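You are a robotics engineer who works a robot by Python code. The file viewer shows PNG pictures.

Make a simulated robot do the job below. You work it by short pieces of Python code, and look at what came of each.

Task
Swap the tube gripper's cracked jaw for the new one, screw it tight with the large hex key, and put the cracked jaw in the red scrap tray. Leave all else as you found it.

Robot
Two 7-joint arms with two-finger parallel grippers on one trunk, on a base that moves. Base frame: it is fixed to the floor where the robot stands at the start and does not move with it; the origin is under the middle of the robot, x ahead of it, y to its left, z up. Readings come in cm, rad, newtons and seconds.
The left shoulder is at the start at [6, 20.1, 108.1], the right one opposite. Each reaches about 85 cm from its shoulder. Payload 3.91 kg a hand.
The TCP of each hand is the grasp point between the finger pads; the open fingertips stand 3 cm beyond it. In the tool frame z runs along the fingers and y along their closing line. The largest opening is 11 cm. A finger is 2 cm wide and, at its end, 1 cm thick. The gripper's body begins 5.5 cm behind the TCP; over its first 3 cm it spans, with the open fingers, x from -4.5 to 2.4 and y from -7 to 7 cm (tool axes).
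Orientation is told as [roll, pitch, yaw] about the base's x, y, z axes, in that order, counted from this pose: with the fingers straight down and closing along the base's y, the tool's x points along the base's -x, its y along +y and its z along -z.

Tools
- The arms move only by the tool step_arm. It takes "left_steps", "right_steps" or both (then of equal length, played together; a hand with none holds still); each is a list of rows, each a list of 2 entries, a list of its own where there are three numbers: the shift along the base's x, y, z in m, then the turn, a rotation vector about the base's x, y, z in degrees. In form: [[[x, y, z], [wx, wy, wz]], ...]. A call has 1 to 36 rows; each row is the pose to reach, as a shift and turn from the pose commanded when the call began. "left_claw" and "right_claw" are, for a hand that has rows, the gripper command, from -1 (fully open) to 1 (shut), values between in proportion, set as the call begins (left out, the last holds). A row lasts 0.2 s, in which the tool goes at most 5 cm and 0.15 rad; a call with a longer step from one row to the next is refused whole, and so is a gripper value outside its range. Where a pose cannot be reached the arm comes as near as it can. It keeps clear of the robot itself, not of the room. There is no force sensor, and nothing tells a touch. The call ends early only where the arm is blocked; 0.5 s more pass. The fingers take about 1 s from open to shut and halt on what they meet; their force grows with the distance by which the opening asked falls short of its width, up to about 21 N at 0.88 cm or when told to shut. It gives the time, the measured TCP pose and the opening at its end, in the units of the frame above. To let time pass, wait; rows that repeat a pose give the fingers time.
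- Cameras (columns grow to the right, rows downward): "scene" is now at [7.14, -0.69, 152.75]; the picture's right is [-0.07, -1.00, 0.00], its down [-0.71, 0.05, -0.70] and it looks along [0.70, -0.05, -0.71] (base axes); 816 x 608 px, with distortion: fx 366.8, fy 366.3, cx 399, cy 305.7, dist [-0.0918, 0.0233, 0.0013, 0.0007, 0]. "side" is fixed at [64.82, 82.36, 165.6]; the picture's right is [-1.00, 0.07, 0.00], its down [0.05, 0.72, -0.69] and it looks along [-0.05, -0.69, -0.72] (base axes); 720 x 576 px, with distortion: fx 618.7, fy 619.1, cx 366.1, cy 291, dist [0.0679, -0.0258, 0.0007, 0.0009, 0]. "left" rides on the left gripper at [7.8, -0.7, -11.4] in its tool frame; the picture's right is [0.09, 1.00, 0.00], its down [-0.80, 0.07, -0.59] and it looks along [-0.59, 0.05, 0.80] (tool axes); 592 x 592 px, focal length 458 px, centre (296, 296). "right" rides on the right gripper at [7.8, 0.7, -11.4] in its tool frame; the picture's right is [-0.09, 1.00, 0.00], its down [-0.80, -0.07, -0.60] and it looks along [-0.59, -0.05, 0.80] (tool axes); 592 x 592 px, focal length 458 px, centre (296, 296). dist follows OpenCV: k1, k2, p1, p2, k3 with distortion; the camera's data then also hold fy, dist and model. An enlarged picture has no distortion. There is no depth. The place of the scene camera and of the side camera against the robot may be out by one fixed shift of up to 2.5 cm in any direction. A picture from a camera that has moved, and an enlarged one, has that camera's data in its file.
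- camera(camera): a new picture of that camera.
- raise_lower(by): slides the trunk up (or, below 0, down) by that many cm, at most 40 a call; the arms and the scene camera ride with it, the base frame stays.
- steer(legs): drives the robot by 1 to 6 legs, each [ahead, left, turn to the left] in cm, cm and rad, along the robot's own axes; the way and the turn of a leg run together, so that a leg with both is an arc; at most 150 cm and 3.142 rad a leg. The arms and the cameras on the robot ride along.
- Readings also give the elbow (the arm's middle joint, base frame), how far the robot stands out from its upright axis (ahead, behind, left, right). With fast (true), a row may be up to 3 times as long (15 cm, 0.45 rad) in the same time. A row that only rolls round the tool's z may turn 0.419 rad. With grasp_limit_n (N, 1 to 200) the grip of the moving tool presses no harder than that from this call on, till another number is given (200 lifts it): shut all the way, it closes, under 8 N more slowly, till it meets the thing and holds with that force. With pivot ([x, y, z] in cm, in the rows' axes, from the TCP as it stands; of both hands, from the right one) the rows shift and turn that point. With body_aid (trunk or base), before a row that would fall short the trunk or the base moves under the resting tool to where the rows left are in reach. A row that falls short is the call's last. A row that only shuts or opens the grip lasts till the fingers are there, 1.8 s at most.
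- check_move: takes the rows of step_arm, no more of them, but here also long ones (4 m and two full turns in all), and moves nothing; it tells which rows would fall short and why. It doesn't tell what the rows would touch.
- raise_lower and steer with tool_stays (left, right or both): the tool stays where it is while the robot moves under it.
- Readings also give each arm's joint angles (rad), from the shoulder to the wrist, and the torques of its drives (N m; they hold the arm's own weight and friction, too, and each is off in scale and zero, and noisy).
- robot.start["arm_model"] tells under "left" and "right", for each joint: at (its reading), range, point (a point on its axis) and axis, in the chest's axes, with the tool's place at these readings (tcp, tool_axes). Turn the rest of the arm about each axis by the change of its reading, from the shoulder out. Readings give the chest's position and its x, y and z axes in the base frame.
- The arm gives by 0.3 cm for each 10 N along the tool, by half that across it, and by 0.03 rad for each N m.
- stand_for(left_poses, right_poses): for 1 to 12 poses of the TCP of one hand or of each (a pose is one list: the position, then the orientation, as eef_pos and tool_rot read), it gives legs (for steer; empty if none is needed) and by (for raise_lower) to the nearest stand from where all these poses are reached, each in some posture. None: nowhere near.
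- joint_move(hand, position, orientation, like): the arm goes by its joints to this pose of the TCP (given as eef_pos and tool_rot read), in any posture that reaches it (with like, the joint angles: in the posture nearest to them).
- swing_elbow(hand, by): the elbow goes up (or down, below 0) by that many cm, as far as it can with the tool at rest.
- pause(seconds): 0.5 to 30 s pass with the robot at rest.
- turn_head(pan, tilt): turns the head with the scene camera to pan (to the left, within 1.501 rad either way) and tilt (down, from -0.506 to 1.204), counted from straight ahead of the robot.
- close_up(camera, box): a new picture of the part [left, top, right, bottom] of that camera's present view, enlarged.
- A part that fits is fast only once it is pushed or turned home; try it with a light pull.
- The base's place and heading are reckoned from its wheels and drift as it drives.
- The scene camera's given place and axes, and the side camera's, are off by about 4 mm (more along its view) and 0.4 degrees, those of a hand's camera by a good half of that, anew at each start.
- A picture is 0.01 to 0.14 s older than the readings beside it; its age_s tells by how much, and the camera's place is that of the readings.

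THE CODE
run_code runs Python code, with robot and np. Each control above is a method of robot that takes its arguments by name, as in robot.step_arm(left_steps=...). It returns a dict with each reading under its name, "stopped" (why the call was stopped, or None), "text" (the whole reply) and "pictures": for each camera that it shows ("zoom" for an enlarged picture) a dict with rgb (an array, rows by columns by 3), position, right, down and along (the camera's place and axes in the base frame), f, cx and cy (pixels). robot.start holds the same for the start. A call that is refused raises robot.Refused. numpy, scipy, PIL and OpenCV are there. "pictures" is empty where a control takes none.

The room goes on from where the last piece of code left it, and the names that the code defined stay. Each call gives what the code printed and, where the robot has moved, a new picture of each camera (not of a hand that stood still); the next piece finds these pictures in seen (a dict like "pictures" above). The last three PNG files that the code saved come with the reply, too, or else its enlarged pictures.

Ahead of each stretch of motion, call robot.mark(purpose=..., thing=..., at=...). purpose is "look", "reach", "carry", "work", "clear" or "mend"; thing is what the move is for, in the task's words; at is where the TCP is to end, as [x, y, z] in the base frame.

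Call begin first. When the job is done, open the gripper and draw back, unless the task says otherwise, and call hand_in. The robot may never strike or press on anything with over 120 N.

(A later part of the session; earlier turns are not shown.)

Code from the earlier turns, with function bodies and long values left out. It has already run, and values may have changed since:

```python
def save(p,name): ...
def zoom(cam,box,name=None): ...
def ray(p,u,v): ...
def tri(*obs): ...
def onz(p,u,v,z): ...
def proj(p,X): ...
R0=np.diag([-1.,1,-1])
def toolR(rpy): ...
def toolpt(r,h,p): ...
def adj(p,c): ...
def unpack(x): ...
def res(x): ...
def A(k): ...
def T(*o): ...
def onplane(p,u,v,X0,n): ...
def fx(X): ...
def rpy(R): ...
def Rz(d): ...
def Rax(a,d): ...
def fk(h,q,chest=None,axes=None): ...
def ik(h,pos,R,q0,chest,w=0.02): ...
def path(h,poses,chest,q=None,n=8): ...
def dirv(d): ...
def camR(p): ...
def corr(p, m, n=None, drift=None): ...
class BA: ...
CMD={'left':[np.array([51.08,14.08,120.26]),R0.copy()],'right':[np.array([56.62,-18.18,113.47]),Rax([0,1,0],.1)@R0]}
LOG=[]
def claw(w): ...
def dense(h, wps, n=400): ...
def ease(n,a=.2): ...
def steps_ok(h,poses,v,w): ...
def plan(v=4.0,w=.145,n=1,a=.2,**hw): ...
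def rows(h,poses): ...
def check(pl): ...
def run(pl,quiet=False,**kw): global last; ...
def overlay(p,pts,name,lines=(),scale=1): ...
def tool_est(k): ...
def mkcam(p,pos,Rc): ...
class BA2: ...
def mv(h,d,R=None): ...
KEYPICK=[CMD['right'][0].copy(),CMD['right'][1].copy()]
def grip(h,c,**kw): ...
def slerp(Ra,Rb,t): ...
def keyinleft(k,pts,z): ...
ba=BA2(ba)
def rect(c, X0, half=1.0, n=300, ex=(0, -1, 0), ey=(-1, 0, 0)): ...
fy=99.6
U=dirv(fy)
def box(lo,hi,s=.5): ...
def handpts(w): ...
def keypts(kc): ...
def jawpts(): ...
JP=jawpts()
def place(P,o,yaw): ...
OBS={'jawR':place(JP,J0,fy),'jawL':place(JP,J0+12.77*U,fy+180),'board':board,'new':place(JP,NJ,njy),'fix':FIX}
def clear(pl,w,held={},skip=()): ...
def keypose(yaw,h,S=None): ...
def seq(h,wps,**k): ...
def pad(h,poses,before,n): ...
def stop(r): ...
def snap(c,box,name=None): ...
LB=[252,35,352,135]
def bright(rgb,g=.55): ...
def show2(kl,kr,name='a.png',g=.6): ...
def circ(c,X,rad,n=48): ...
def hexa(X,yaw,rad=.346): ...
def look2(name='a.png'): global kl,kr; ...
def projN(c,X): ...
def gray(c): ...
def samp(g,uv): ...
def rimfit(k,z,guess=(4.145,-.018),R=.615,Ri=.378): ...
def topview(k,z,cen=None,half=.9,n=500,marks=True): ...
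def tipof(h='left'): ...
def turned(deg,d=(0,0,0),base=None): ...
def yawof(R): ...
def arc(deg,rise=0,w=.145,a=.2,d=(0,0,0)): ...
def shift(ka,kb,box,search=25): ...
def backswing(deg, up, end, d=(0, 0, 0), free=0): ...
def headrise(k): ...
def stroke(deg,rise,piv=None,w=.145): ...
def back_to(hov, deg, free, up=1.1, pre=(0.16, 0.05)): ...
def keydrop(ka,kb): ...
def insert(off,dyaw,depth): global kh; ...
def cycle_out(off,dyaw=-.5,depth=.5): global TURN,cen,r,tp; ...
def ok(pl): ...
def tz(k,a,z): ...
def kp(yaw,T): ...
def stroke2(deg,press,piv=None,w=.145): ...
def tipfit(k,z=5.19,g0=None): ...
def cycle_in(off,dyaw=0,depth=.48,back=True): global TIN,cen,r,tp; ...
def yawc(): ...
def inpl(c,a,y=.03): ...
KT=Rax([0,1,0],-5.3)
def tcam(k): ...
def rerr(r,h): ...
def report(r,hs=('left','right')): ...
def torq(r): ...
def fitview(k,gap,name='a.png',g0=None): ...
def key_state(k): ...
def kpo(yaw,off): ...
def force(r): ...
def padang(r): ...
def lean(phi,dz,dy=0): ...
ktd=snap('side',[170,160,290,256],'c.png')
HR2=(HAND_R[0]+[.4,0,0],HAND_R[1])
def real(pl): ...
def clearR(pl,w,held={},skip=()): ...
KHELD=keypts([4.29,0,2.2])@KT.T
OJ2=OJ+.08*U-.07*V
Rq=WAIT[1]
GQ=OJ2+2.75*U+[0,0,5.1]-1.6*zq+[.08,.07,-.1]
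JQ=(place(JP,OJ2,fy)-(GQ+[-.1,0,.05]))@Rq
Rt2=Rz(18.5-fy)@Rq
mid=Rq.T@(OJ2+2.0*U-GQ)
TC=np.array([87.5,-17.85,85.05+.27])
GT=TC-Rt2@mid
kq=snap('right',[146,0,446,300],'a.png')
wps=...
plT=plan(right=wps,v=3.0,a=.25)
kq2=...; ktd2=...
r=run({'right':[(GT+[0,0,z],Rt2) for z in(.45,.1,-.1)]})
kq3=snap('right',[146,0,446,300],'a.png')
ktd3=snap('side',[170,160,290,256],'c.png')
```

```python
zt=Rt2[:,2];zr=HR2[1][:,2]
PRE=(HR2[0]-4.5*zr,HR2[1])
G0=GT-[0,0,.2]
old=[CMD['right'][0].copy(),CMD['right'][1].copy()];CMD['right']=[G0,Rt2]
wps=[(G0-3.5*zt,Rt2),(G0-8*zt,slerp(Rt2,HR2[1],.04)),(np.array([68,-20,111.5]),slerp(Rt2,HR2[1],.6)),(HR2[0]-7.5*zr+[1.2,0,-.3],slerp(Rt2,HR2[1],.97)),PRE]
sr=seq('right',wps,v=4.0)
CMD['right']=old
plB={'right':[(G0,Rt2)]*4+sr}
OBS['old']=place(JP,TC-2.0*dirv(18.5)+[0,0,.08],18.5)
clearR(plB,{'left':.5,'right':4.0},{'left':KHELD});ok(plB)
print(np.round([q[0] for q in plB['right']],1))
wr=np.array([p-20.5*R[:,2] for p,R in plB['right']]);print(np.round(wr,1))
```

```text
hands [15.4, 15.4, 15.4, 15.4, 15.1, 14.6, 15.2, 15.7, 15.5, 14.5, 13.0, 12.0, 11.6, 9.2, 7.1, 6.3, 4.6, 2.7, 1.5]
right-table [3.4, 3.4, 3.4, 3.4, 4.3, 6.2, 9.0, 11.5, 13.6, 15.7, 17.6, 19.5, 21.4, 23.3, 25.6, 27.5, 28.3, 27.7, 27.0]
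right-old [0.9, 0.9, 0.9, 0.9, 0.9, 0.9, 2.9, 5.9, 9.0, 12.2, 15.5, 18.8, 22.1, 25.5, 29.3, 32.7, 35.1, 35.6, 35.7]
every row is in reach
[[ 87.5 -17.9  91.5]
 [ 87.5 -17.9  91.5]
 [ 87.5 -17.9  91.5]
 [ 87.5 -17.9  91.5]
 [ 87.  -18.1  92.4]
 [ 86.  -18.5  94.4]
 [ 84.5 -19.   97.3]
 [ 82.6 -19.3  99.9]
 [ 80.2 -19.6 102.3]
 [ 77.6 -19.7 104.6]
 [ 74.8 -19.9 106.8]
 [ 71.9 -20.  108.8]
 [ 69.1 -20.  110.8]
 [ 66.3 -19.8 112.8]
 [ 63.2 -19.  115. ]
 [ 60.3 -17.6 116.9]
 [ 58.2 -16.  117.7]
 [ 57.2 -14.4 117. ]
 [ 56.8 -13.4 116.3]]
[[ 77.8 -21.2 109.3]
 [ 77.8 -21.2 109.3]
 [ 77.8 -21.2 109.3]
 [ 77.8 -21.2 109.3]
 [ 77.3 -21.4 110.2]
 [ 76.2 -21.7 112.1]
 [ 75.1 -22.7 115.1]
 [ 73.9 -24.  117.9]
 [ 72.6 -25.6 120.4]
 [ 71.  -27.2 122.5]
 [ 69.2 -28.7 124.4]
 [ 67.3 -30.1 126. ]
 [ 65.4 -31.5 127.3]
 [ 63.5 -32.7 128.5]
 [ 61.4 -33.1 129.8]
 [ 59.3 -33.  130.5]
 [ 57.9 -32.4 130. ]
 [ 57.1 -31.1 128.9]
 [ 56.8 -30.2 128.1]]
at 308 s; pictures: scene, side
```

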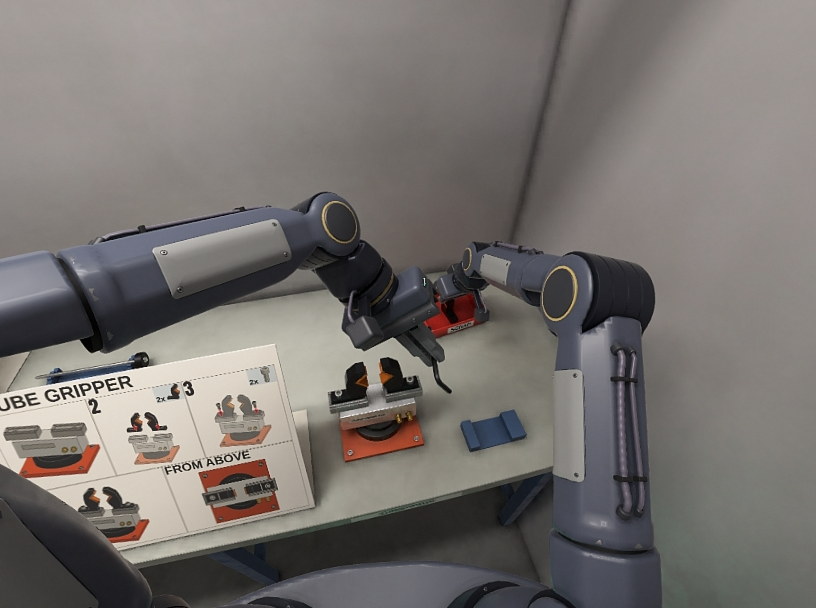

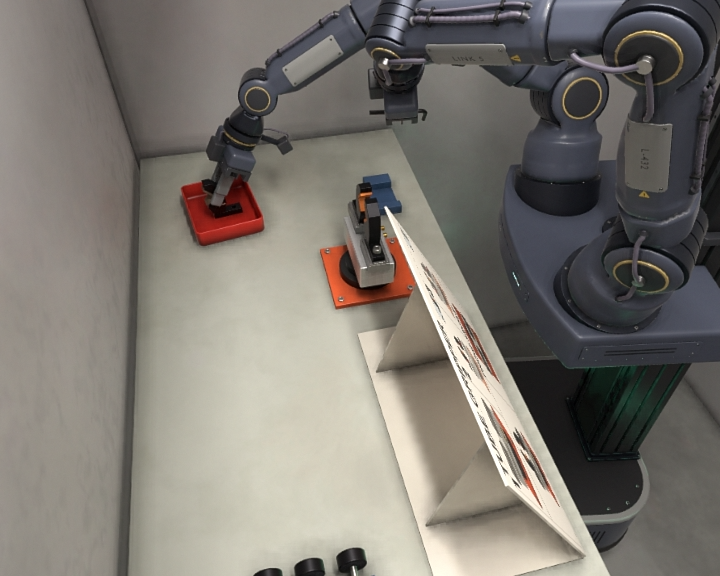

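```python
print([ (i,r_['right_elbow']) for i,(r_,c_) in enumerate(LOG[:9])])
robot.mark(purpose='clear',thing='cracked jaw in the red scrap tray',at=[float(x) for x in G0])
r=run({'right':[(G0,Rt2)]*3},right_claw=claw(3.8))
if r['right_width']>3.3:
    robot.mark(purpose='reach',thing='large hex key (take it back from the left hand)',at=[float(x) for x in PRE[0]])
    r=run({'right':sr});stop(r);print(r['right_elbow'])
    kh=snap('right',[120,0,420,300],'a.png');ksh=snap('scene',[390,305,510,395],'b.png');ktd4=snap('side',[170,160,290,256],'c.png')
    print('jaw side',shift(ktd3,ktd4,(340,245,440,330),40),'tray',shift(ktd,ktd4,(120,400,420,540),30))
```

```text
[(0, [35.35, -32.53, 136.71]), (1, [38.84, -31.64, 134.81]), (2, [38.82, -31.99, 134.58]), (3, [28.63, -32.93, 138.78]), (4, [28.63, -32.93, 138.78]), (5, [28.63, -32.93, 138.78]), (6, [28.63, -32.93, 138.78]), (7, [36.52, -36.22, 134.1]), (8, [36.52, -36.22, 134.1])]
right pos [87.49, -17.86, 91.49] err [-0.044  0.074 -0.016] rot err deg [ 0.225  0.111 -0.022] w 3.78
   q [-0.056, 1.021, -0.138, 1.093, -0.07, 0.538, -0.346] tau [-6.49, -19.14, 1.18, -5.8, 0.29, -0.58, -0.13]
stopped None clock 308.8
right pos [56.66, -13.31, 116.53] err [-0.19   0.137  0.216] rot err deg [0.061 0.    0.057] w 3.78
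   q [0.178, 0.161, 0.117, 1.766, 0.613, 1.312, -0.253] tau [-2.81, -8.36, 1.97, -5.42, 1.07, 0.23, -0.08]
stopped None clock 312.7
[27.34, -32.41, 139.01]
jaw side (array([0.464, 0.142], dtype=float32), 0.96) tray (array([-0.007,  0.018], dtype=float32), 1.0)
at 313 s; pictures: scene, right, side, a.png, b.png, c.png
```

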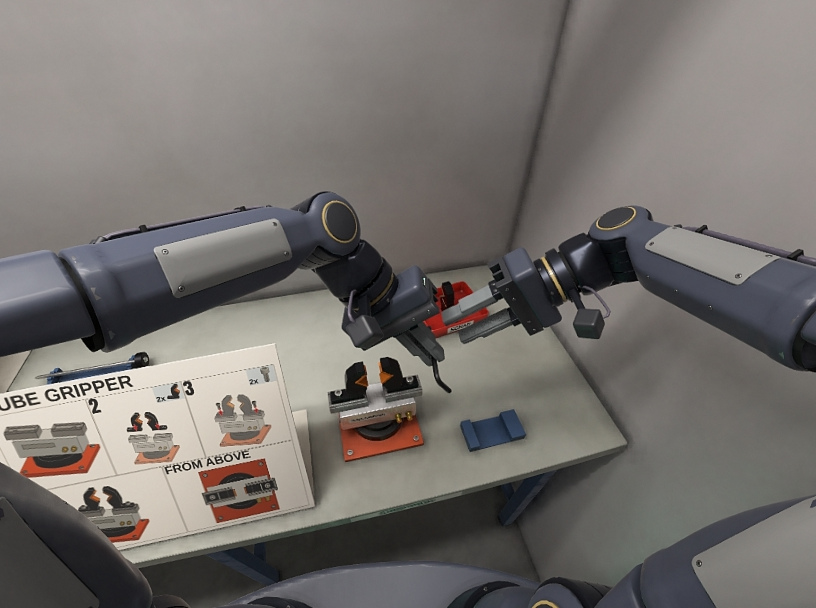

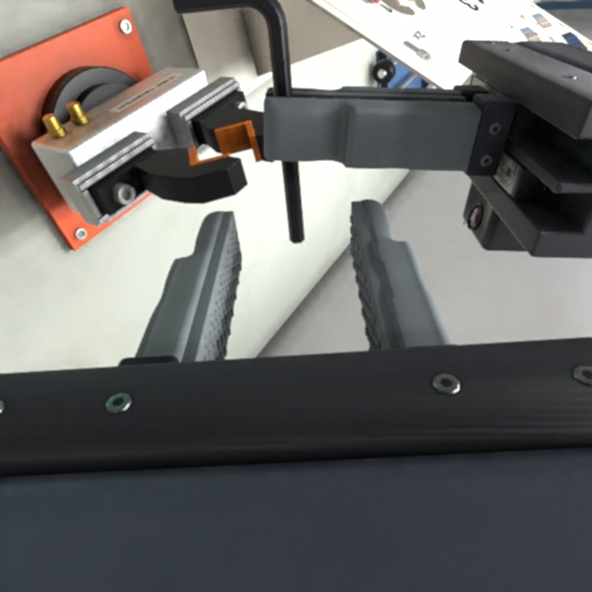

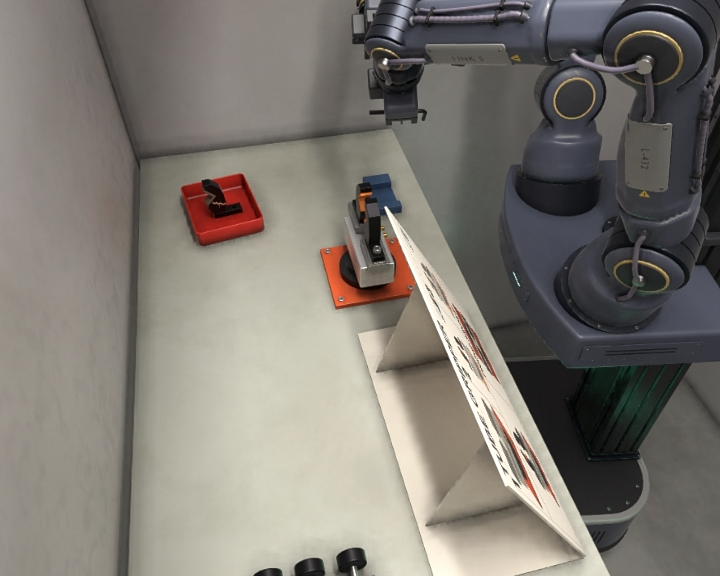

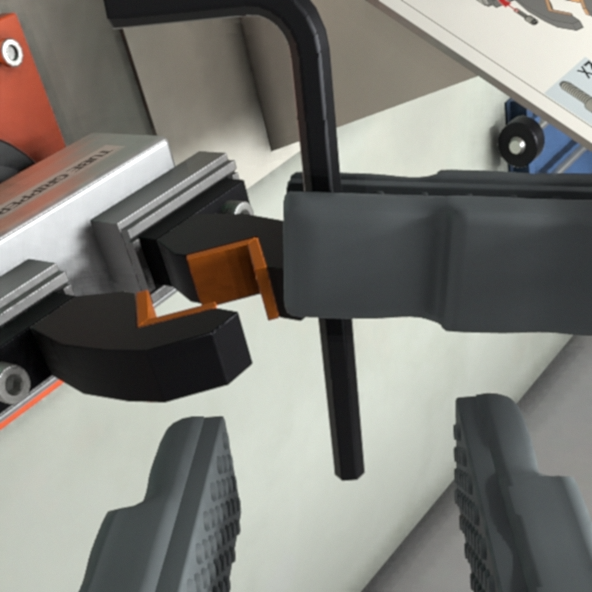

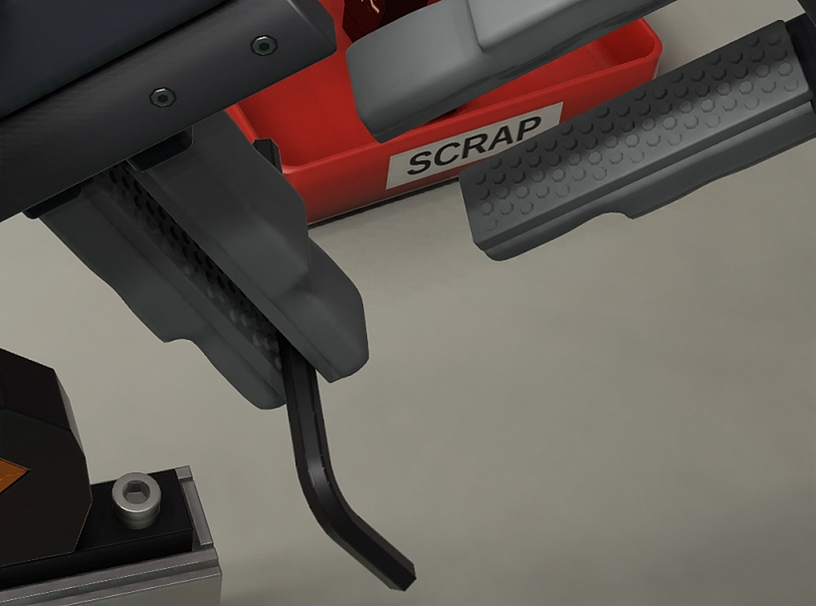

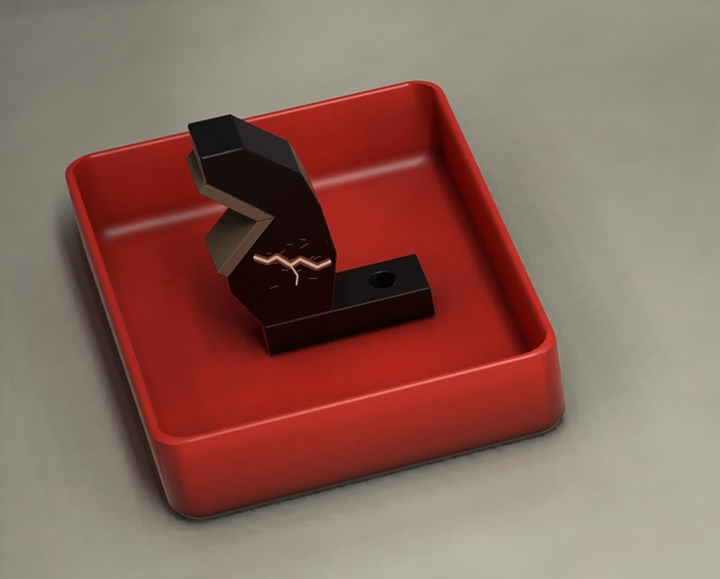

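```python
cR,cS=ba.cam(kh),ba.cam(ksh);pr_,Rr_=ba.tool(kh)
E,e=tri((cR,349,474),(cS,266,145));print('end',Rr_.T@(E-pr_),e)
Tp,e=tri((cR,108,8),(cS,404,579));print('tip',Rr_.T@(Tp-pr_),e)
# by the two hands' readings
kl_=snap('left',LB);pl_,Rl_=ba.tool(kl_);Rv=Rl_@KT
for nm,X in[('end',[-4.765,0,2.046]),('corner',[4.29,0,2.2]),('tip',[4.286,0,5.45])]: print(nm,'fk',Rr_.T@(pl_+Rv@X-pr_))
for X in([-1,0,3],[-1,0,0],[1,0,3]): print('left finger',X,Rr_.T@(pl_+Rl_@X-pr_))
for z in(6.5,6.7):
    print(z,[np.round(tz(kh,a,z),2).tolist() for a in[(349,476),(336,325),(321,185),(313,70),(108,8),(200,2)]])
print('finger edge',[np.round(tz(kh,a,z),2).tolist() for a,z in[((300,317),5.9),((420,318),5.5),((560,333),5.2)]])
print('ref',[np.round(tz('r10',a,2.12),2).tolist() for a in[(42,60),(200,42),(312,130),(338,400)]])
```

```text
end [-2.327 -0.112  6.413] [0.01, 0.01]
tip [ 6.794 -3.395  6.546] [0.06, 0.06]
end fk [-2.395 -0.179  6.484]
corner fk [ 6.661 -0.157  6.492]
tip fk [ 6.72  -3.407  6.496]
left finger [-1, 0, 3] [ 1.67  -1.134  6.489]
left finger [-1, 0, 0] [1.335 1.847 6.485]
left finger [1, 0, 3] [ 3.658 -0.911  6.49 ]
6.5 [[-2.44, -0.12, 6.5], [1.05, -0.08, 6.5], [3.7, -0.11, 6.5], [5.56, -0.06, 6.5], [6.74, -3.35, 6.5], [6.7, -1.81, 6.5]]
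6.7 [[-2.55, -0.13, 6.7], [0.97, -0.09, 6.7], [3.66, -0.12, 6.7], [5.53, -0.07, 6.7], [6.73, -3.39, 6.7], [6.69, -1.84, 6.7]]
finger edge [[1.49, -0.73, 5.9], [1.42, 1.56, 5.5], [1.02, 4.15, 5.2]]
ref [[6.48, -3.32, 2.12], [6.51, -1.26, 2.12], [5.38, 0.04, 2.12], [1.45, 0.03, 2.12]]
at 313 s; pictures: 482_zoom.png
```

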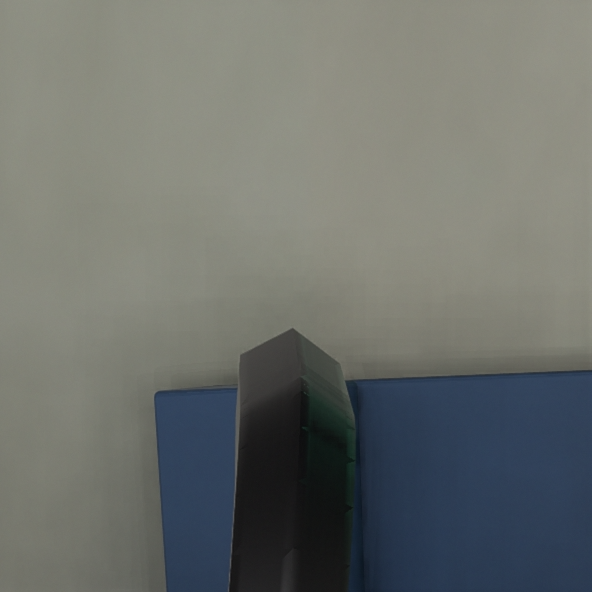

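```python
Rh=CMD['right'][1];HR3=(CMD['right'][0]+Rh@[-.15,-.11,4.35],Rh)
pl=plan(right=[HR3],v=1.5,a=.3)
clearR(pl,{'left':.5,'right':2.2},{})
if ok(pl):
    robot.mark(purpose='reach',thing='large hex key (take it back from the left hand)',at=[float(x) for x in HR3[0]])
    r=run(pl,right_claw=claw(2.0));stop(r)
    kh2=snap('right',[120,0,420,300],'a.png');ksh2=snap('scene',[390,305,510,395],'b.png')
```

```text
hands [0.8, 0.6, 0.6, 0.5]
every row is in reach
right pos [56.7, -10.11, 113.87] err [-0.3   -0.163  0.141] rot err deg [0.061 0.172 0.172] w 1.99
   q [0.136, 0.208, 0.145, 1.84, 0.637, 1.176, -0.271] tau [-2.78, -8.74, 1.73, -5.12, 1.09, 0.2, -0.08]
stopped None clock 313.9
at 314 s; pictures: scene, right, side, a.png, b.png
```

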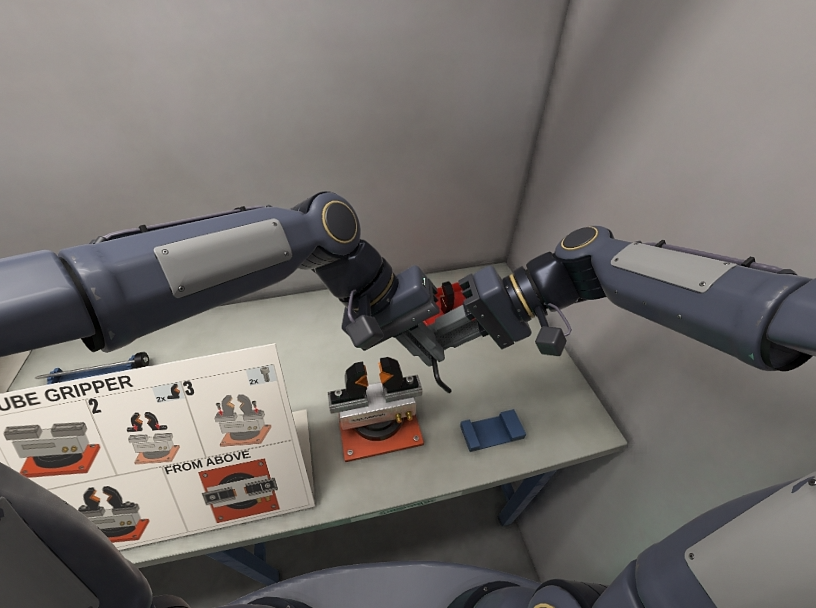

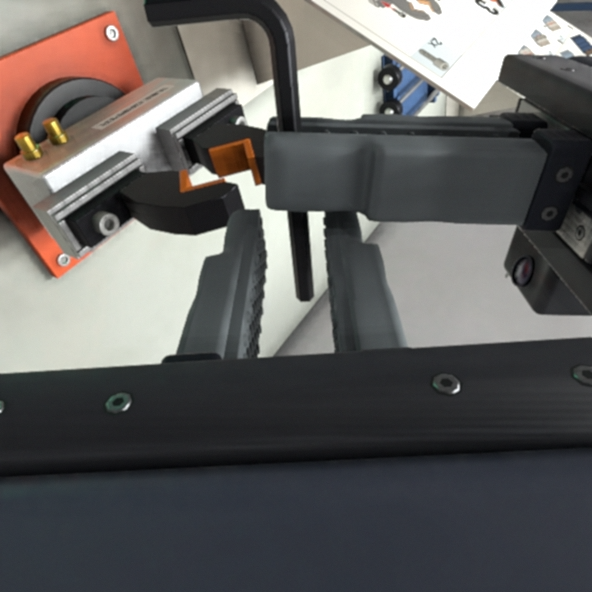

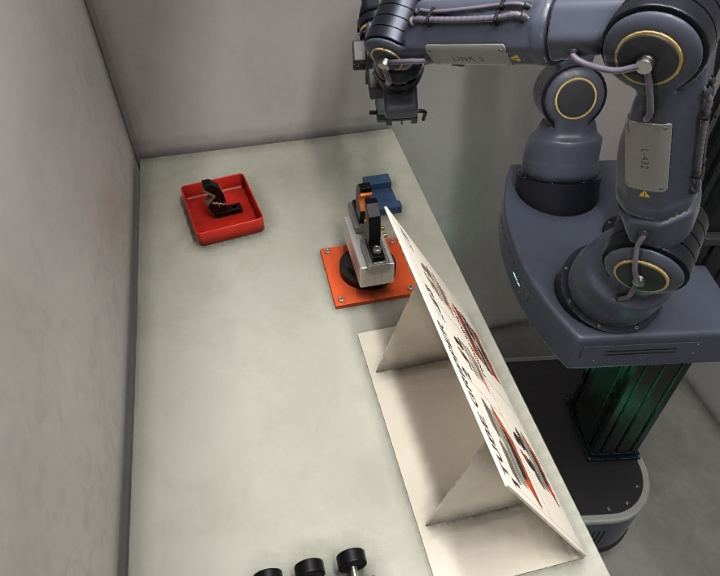

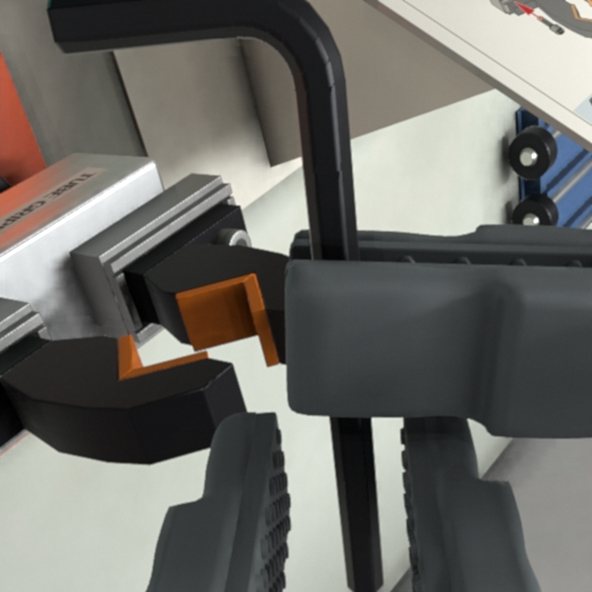

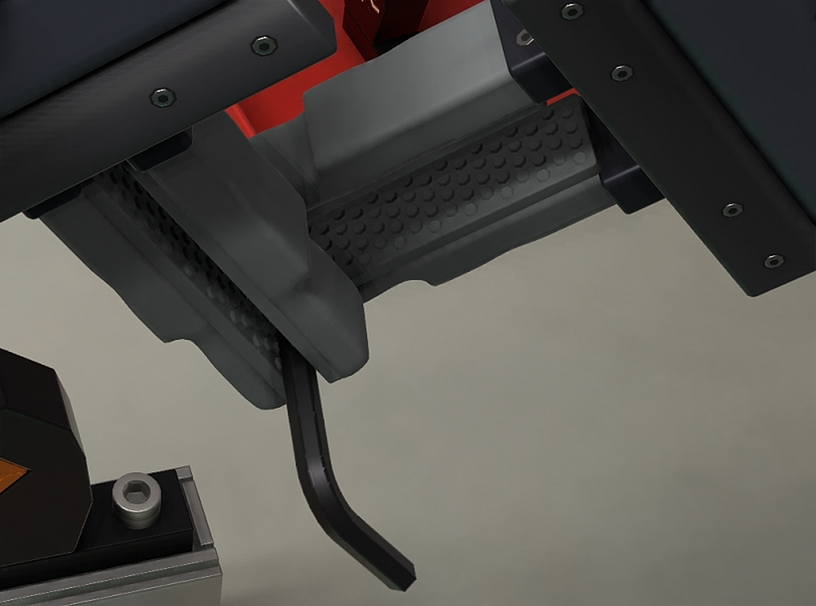

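```python
pr_,Rr_=ba.tool(kh2)
kc=Rr_.T@(pl_+Rv@[4.29,0,2.2]-pr_)+[.06,.05,0];print('corner by readings',kc)
print([np.round(tz(kh2,a,kc[2]),2).tolist() for a in[(365,590),(353,420),(332,230),(55,22),(180,15)]])
d=np.array([kc[0]-6.85,kc[1],kc[2]-2.12]);print(d)
if np.abs(d).max()<.4:
    HR4=(CMD['right'][0]+Rh@d,Rh)
    robot.mark(purpose='reach',thing='large hex key (take it back from the left hand)',at=[float(x) for x in HR4[0]])
    r=run({'right':[HR4]},right_claw=claw(1.3))
    r=grip('right',1);report(r,['left']);stop(r)
    kh3=snap('right',[120,0,420,300],'a.png');ksh3=snap('scene',[390,305,510,395],'b.png')
```

```text
corner by readings [6.833 0.264 2.249]
[[-2.46, 0.18, 2.25], [1.02, 0.24, 2.25], [4.03, 0.18, 2.25], [6.87, -3.08, 2.25], [6.81, -1.48, 2.25]]
[-0.017  0.264  0.129]
right pos [56.8, -9.65, 113.96] err [-0.217  0.04   0.088] rot err deg [0.061 0.172 0.172] w 1.28
   q [0.129, 0.208, 0.15, 1.836, 0.637, 1.173, -0.26] tau [-2.9, -8.84, 1.95, -4.99, 1.06, 0.25, -0.09]
stopped None clock 314.7
right pos [56.88, -9.75, 113.98] err [-0.137 -0.06   0.108] rot err deg [0.061 0.287 0.172] w 0.57
   q [0.129, 0.209, 0.148, 1.834, 0.637, 1.175, -0.262] tau [-3.87, -8.66, 2.84, -5.32, 1.42, 0.36, -0.07]
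stopped None clock 315.5
left pos [54.3, -6.71, 114.63] err [0.002 0.17  0.199] rot err deg [ 0.044  0.054 -0.047] w 0.5
   q [-0.539, 0.408, 0.049, 1.644, 0.297, 1.059, 0.426] tau [-4.23, -9.4, 2.72, -6.41, 0.82, -0.31, 0.0]
stopped None clock 315.5
at 316 s; pictures: scene, right, side, a.png, b.png
```

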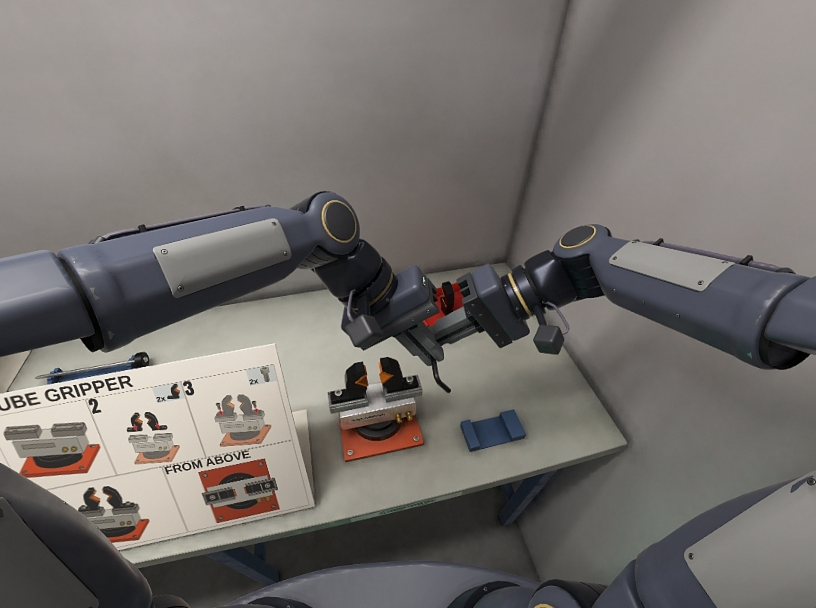

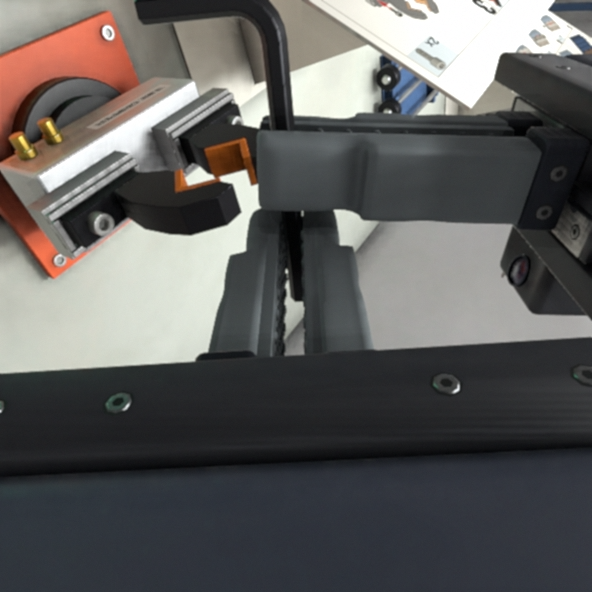

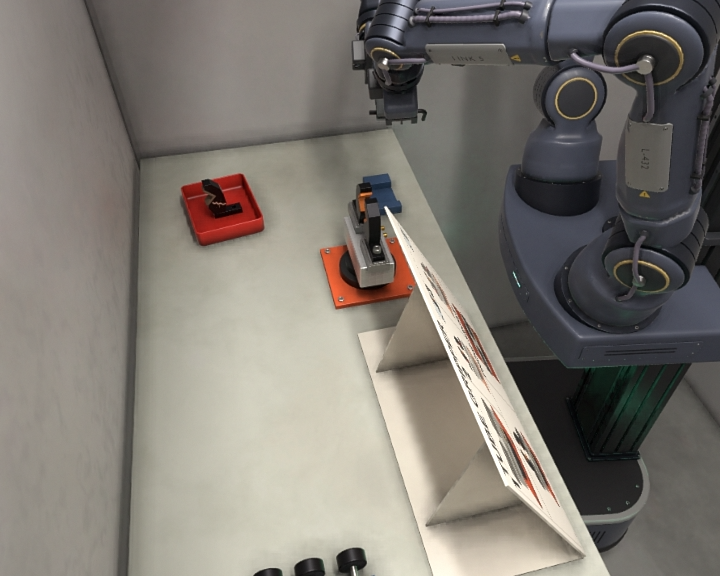

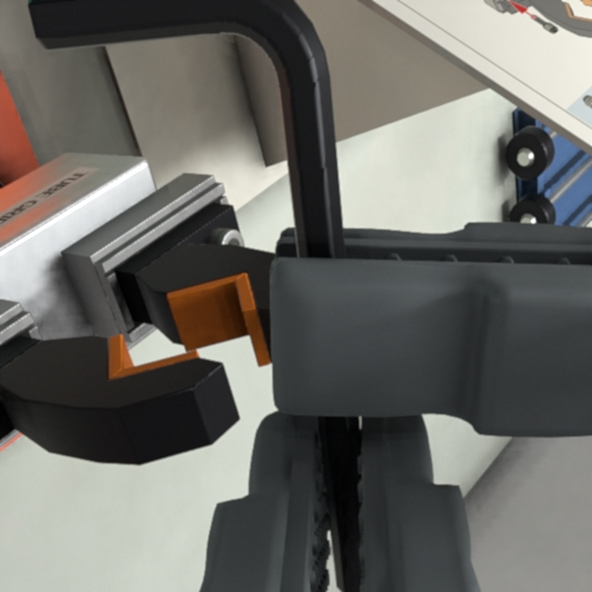

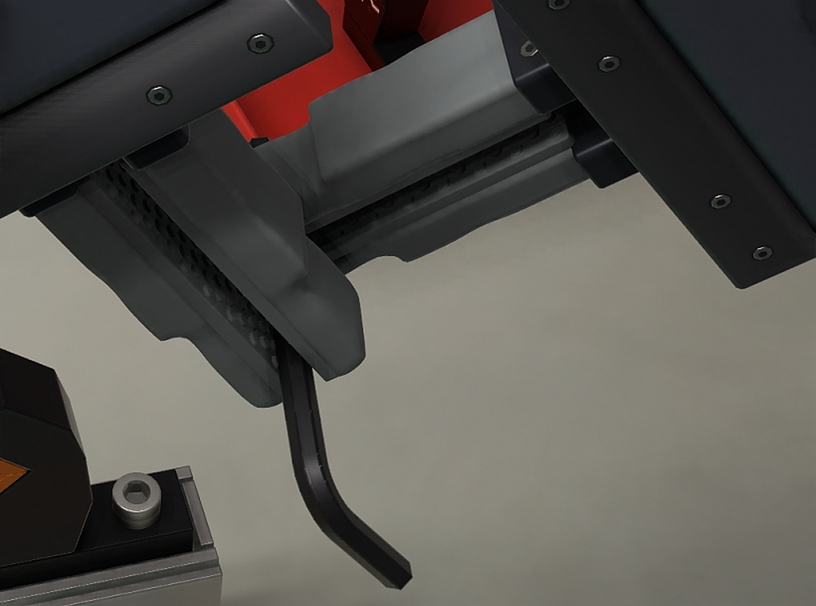

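```python
print([r_['right_width'] for r_,c_ in LOG[:7]])
robot.mark(purpose='clear',thing='large hex key (left hand lets go)',at=[float(x) for x in CMD['left'][0]])
r=grip('left',claw(2.4));report(r,['right']);stop(r)
kh4=snap('right',[120,0,420,300],'a.png');ksh4=snap('scene',[390,305,510,395],'b.png')
print(shift(kh3,kh4,(20,0,330,140),30),shift(ksh3,ksh4,(285,440,420,595),30))
```

```text
[2.64, 2.64, 0.59, 0.59, 0.59, 0.59, 4.49]
left pos [54.4, -6.85, 114.46] err [0.102 0.03  0.029] rot err deg [ 0.112  0.222 -0.11 ] w 2.38
   q [-0.543, 0.412, 0.049, 1.642, 0.297, 1.056, 0.428] tau [-3.44, -9.66, 2.14, -6.57, 0.58, -0.17, -0.03]
stopped None clock 316.3
right pos [56.84, -9.67, 114.12] err [-0.177  0.02   0.248] rot err deg [0.233 0.172 0.114] w 0.57
   q [0.129, 0.209, 0.15, 1.836, 0.639, 1.173, -0.26] tau [-3.09, -9.47, 2.02, -5.25, 1.07, 0.23, -0.07]
stopped None clock 316.3
(array([0.025, 0.   ]), 0.97) (array([-5.022,  0.061], dtype=float32), 1.0)
at 316 s; pictures: scene, left, side, a.png, b.png
```

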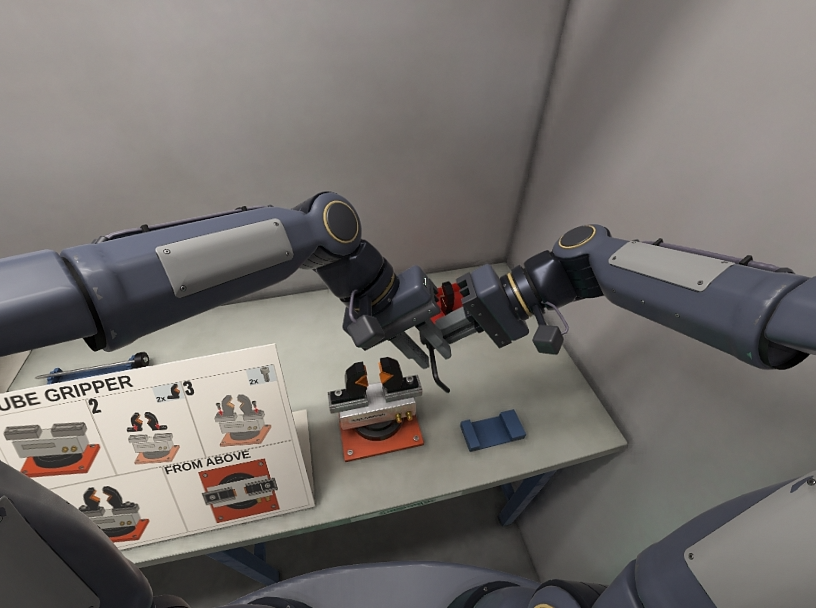

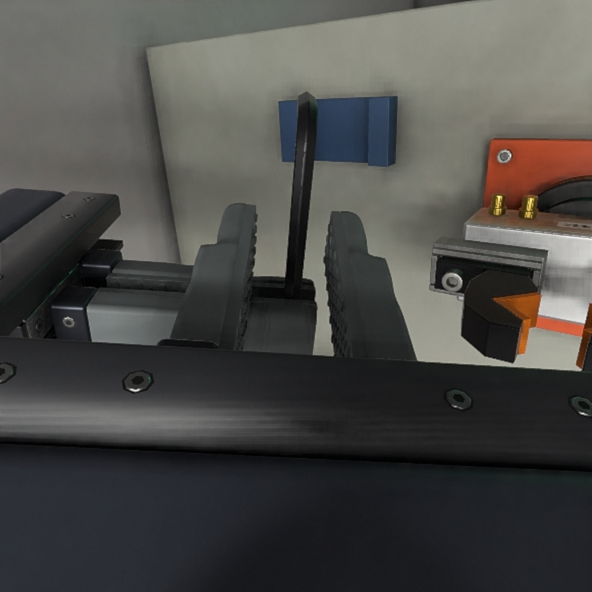

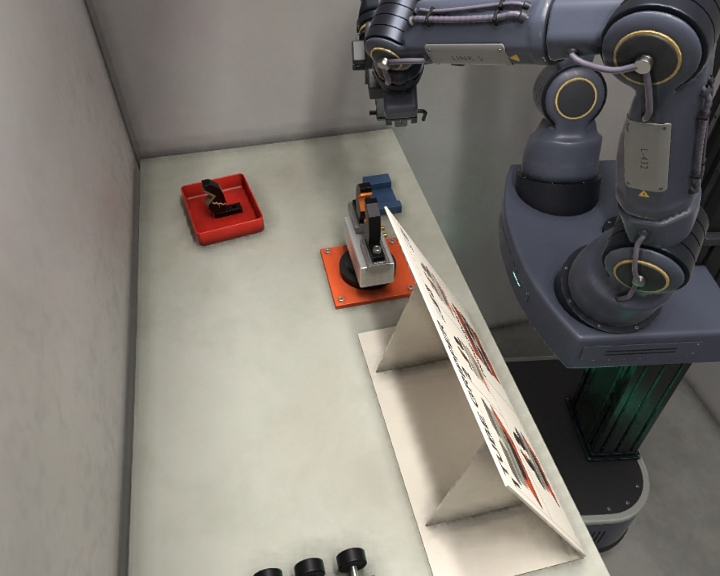

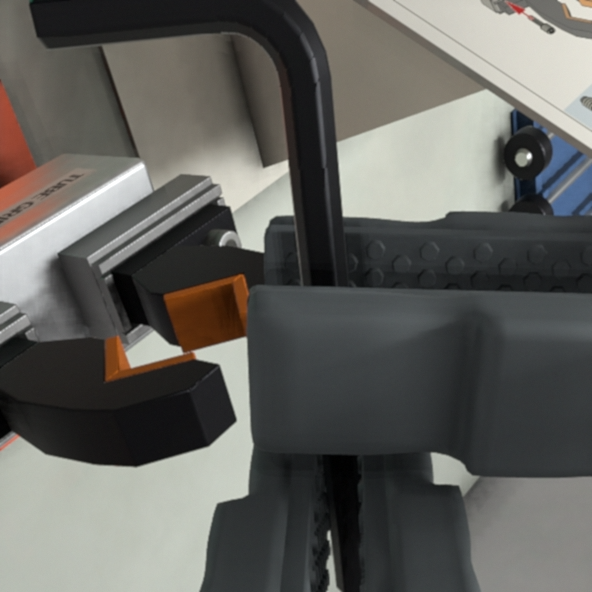

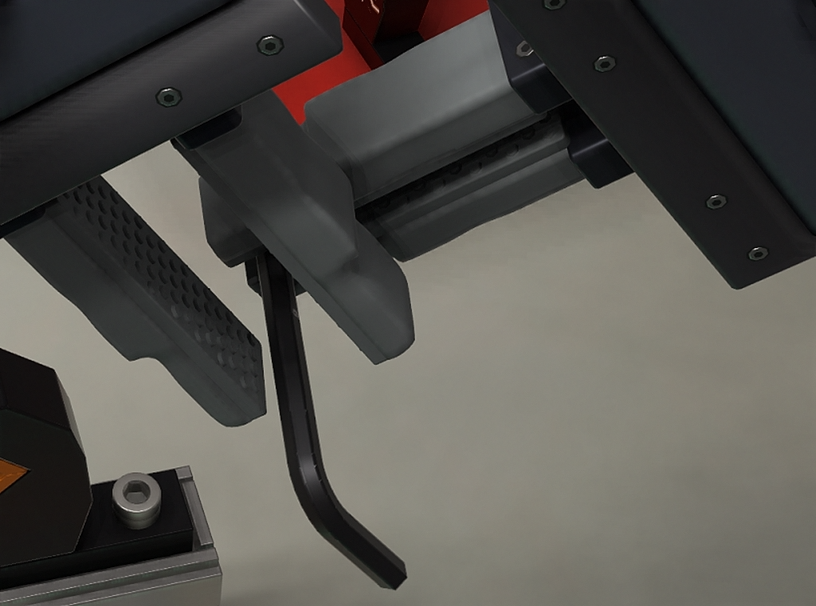

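```python
klh=snap('left',[200,70,440,310],'c.png')
cR,cS,cL=ba.cam(kh4),ba.cam(ksh4),ba.cam(klh);pr_,Rr_=ba.tool(kh4)
Tp,e=tri((cR,40,18),(cS,397,578));print('tip',Rr_.T@(Tp-pr_),e)
print([np.round(tz(kh4,a,2.15),2).tolist() for a in[(343,500),(323,270),(313,150),(40,18),(180,11)]])
for a in[(278,300),(290,380),(303,460)]:
    print('scene on y=0',Rr_.T@(onplane(cS,*a,pr_,Rr_[:,1])-pr_))
print('left on y=0',[np.round(Rr_.T@(onplane(cL,*a,pr_,Rr_[:,1])-pr_),2).tolist() for a in[(232,520),(248,300)]])
PB=(KEYPICK[0]+KEYPICK[1]@[0.05,-.35,0],KEYPICK[1])
p,R=CMD['left'];LP=(np.array([48,14.,121.]),Rz(8)@R0@KT)
sl=seq('left',[(p-4.5*R[:,2],R),(p-9*R[:,2]+[-1,2,0],slerp(R,LP[1],.25)),LP],v=3.5)
p,R=CMD['right']
sr=seq('right',[(p+[-.3,-4,-.3],slerp(R,PB[1],.08)),(np.array([54.5,-18.5,105]),slerp(R,PB[1],.6)),(PB[0]+[0,0,7],slerp(R,PB[1],.97)),(PB[0]+[0,0,2.2],PB[1])],v=3.8)
n=len(sr)+2;pl={'left':pad('left',sl,0,n),'right':pad('right',sr,2,n)}
KR=np.vstack([box([-2.3,-.35,1.85],[7.2,.35,2.45],.2),box([6.5,-3.35,1.85],[7.2,0,2.45],.2)])
print(len(sl),len(sr))
clearR(pl,{'left':2.4,'right':.6},{'right':KR});ok(pl)
print(np.round([np.r_[q[0],q[0]-20.5*q[1][:,2]] for q in pl['right']],1))
```

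```text
tip [ 7.001 -3.281  2.155] [0.08, 0.08]
[[-0.42, -0.05, 2.15], [3.51, 0.0, 2.15], [5.12, 0.03, 2.15], [6.93, -3.23, 2.15], [6.86, -1.46, 2.15]]
scene on y=0 [2.126 0.    2.162]
scene on y=0 [4.13  0.    2.179]
scene on y=0 [6.032 0.    2.174]
left on y=0 [[1.46, -0.0, 2.16], [4.59, -0.0, 2.11]]
10 17
hands [0.6, 1.1, 4.6, 9.5, 12.8, 16.3, 19.3, 21.8, 24.3, 25.9, 26.6, 26.5, 26.3, 25.9, 25.1, 24.3, 24.1, 24.7, 25.1]
right-table [24.7, 24.7, 24.5, 24.1, 23.4, 22.3, 21.1, 19.7, 18.3, 16.9, 15.6, 14.4, 13.3, 12.3, 11.0, 9.3, 7.0, 4.6, 3.2]
every row is in reach
[[ 57.   -9.7 113.9  57.  -26.5 125.6]
 [ 57.   -9.7 113.9  57.  -26.5 125.6]
 [ 56.9 -11.  113.8  57.3 -27.6 125.8]
 [ 56.8 -13.2 113.6  57.8 -29.4 126.2]
 [ 56.5 -14.5 113.2  58.5 -30.  126.6]
 [ 56.2 -15.6 112.4  59.1 -30.1 126.7]
 [ 55.9 -16.4 111.4  59.5 -29.8 126.5]
 [ 55.6 -17.1 110.1  59.7 -29.2 126.1]
 [ 55.2 -17.6 108.7  59.7 -28.4 125.5]
 [ 54.9 -18.  107.2  59.5 -27.4 124.8]
 [ 54.6 -18.4 105.7  59.1 -26.3 124.1]
 [ 54.3 -18.7 104.3  58.5 -25.1 123.3]
 [ 54.  -18.9 102.9  57.7 -24.  122.4]
 [ 53.7 -19.2 101.3  56.7 -22.8 121.3]
 [ 53.4 -19.4  99.6  55.5 -21.7 119.9]
 [ 53.2 -19.5  97.5  54.4 -20.6 117.9]
 [ 53.2 -19.5  95.1  53.6 -19.8 115.6]
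 [ 53.2 -19.5  92.6  53.3 -19.6 113.1]
 [ 53.2 -19.5  91.3  53.2 -19.5 111.8]]
at 316 s; pictures: scene, side, c.png
```

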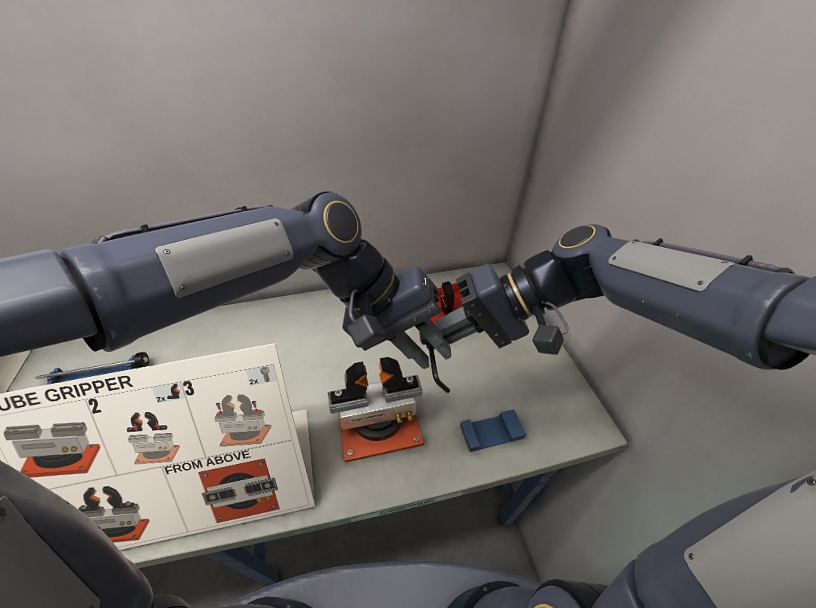

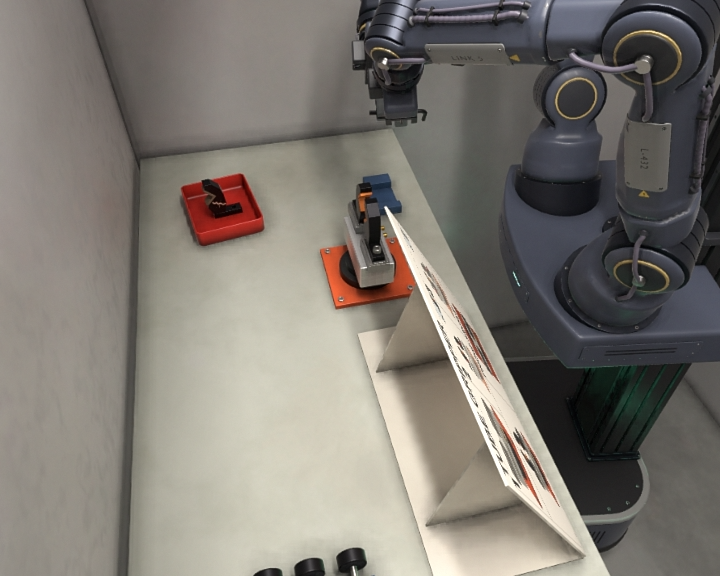

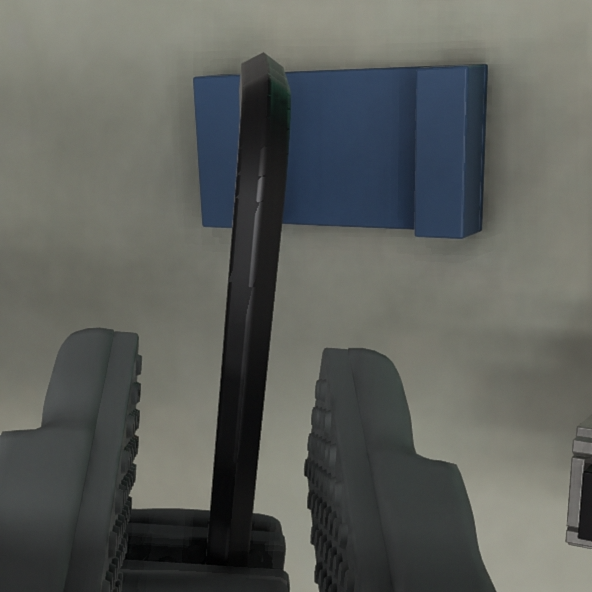

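```python
robot.mark(purpose='carry',thing='large hex key back to its rest',at=[float(x) for x in PB[0]])
r=run(pl);stop(r);print(r['right_elbow'],r['left_elbow'])
kp1=snap('right',[120,0,420,300],'a.png');ksp1=snap('scene',[450,390,536,454],'b.png')
print(shift(kh4,kp1,(20,0,330,140),30))
```

```text
left pos [48.19, 13.93, 121.1] err [ 0.19 -0.07  0.1 ] rot err deg [-0.032  0.227  0.079] w 2.38
   q [-0.614, 0.014, -0.023, 1.7, -0.286, 1.628, 0.744] tau [-2.11, -3.02, 2.1, -6.58, 0.03, 0.0, -0.01]
right pos [52.97, -19.42, 91.46] err [-0.224  0.103  0.16 ] rot err deg [ 0.022  0.235 -0.007] w 0.57
   q [0.03, 0.463, 0.105, 2.142, -0.661, 0.679, -1.108] tau [-3.53, -9.93, 1.49, -3.09, 0.11, 0.03, -0.12]
stopped None clock 321.3
[36.87, -30.82, 136.63] [22.19, 31.51, 139.93]
(array([1.106, 0.   ]), 0.52)
at 321 s; pictures: scene, right, left, side, a.png, b.png
```

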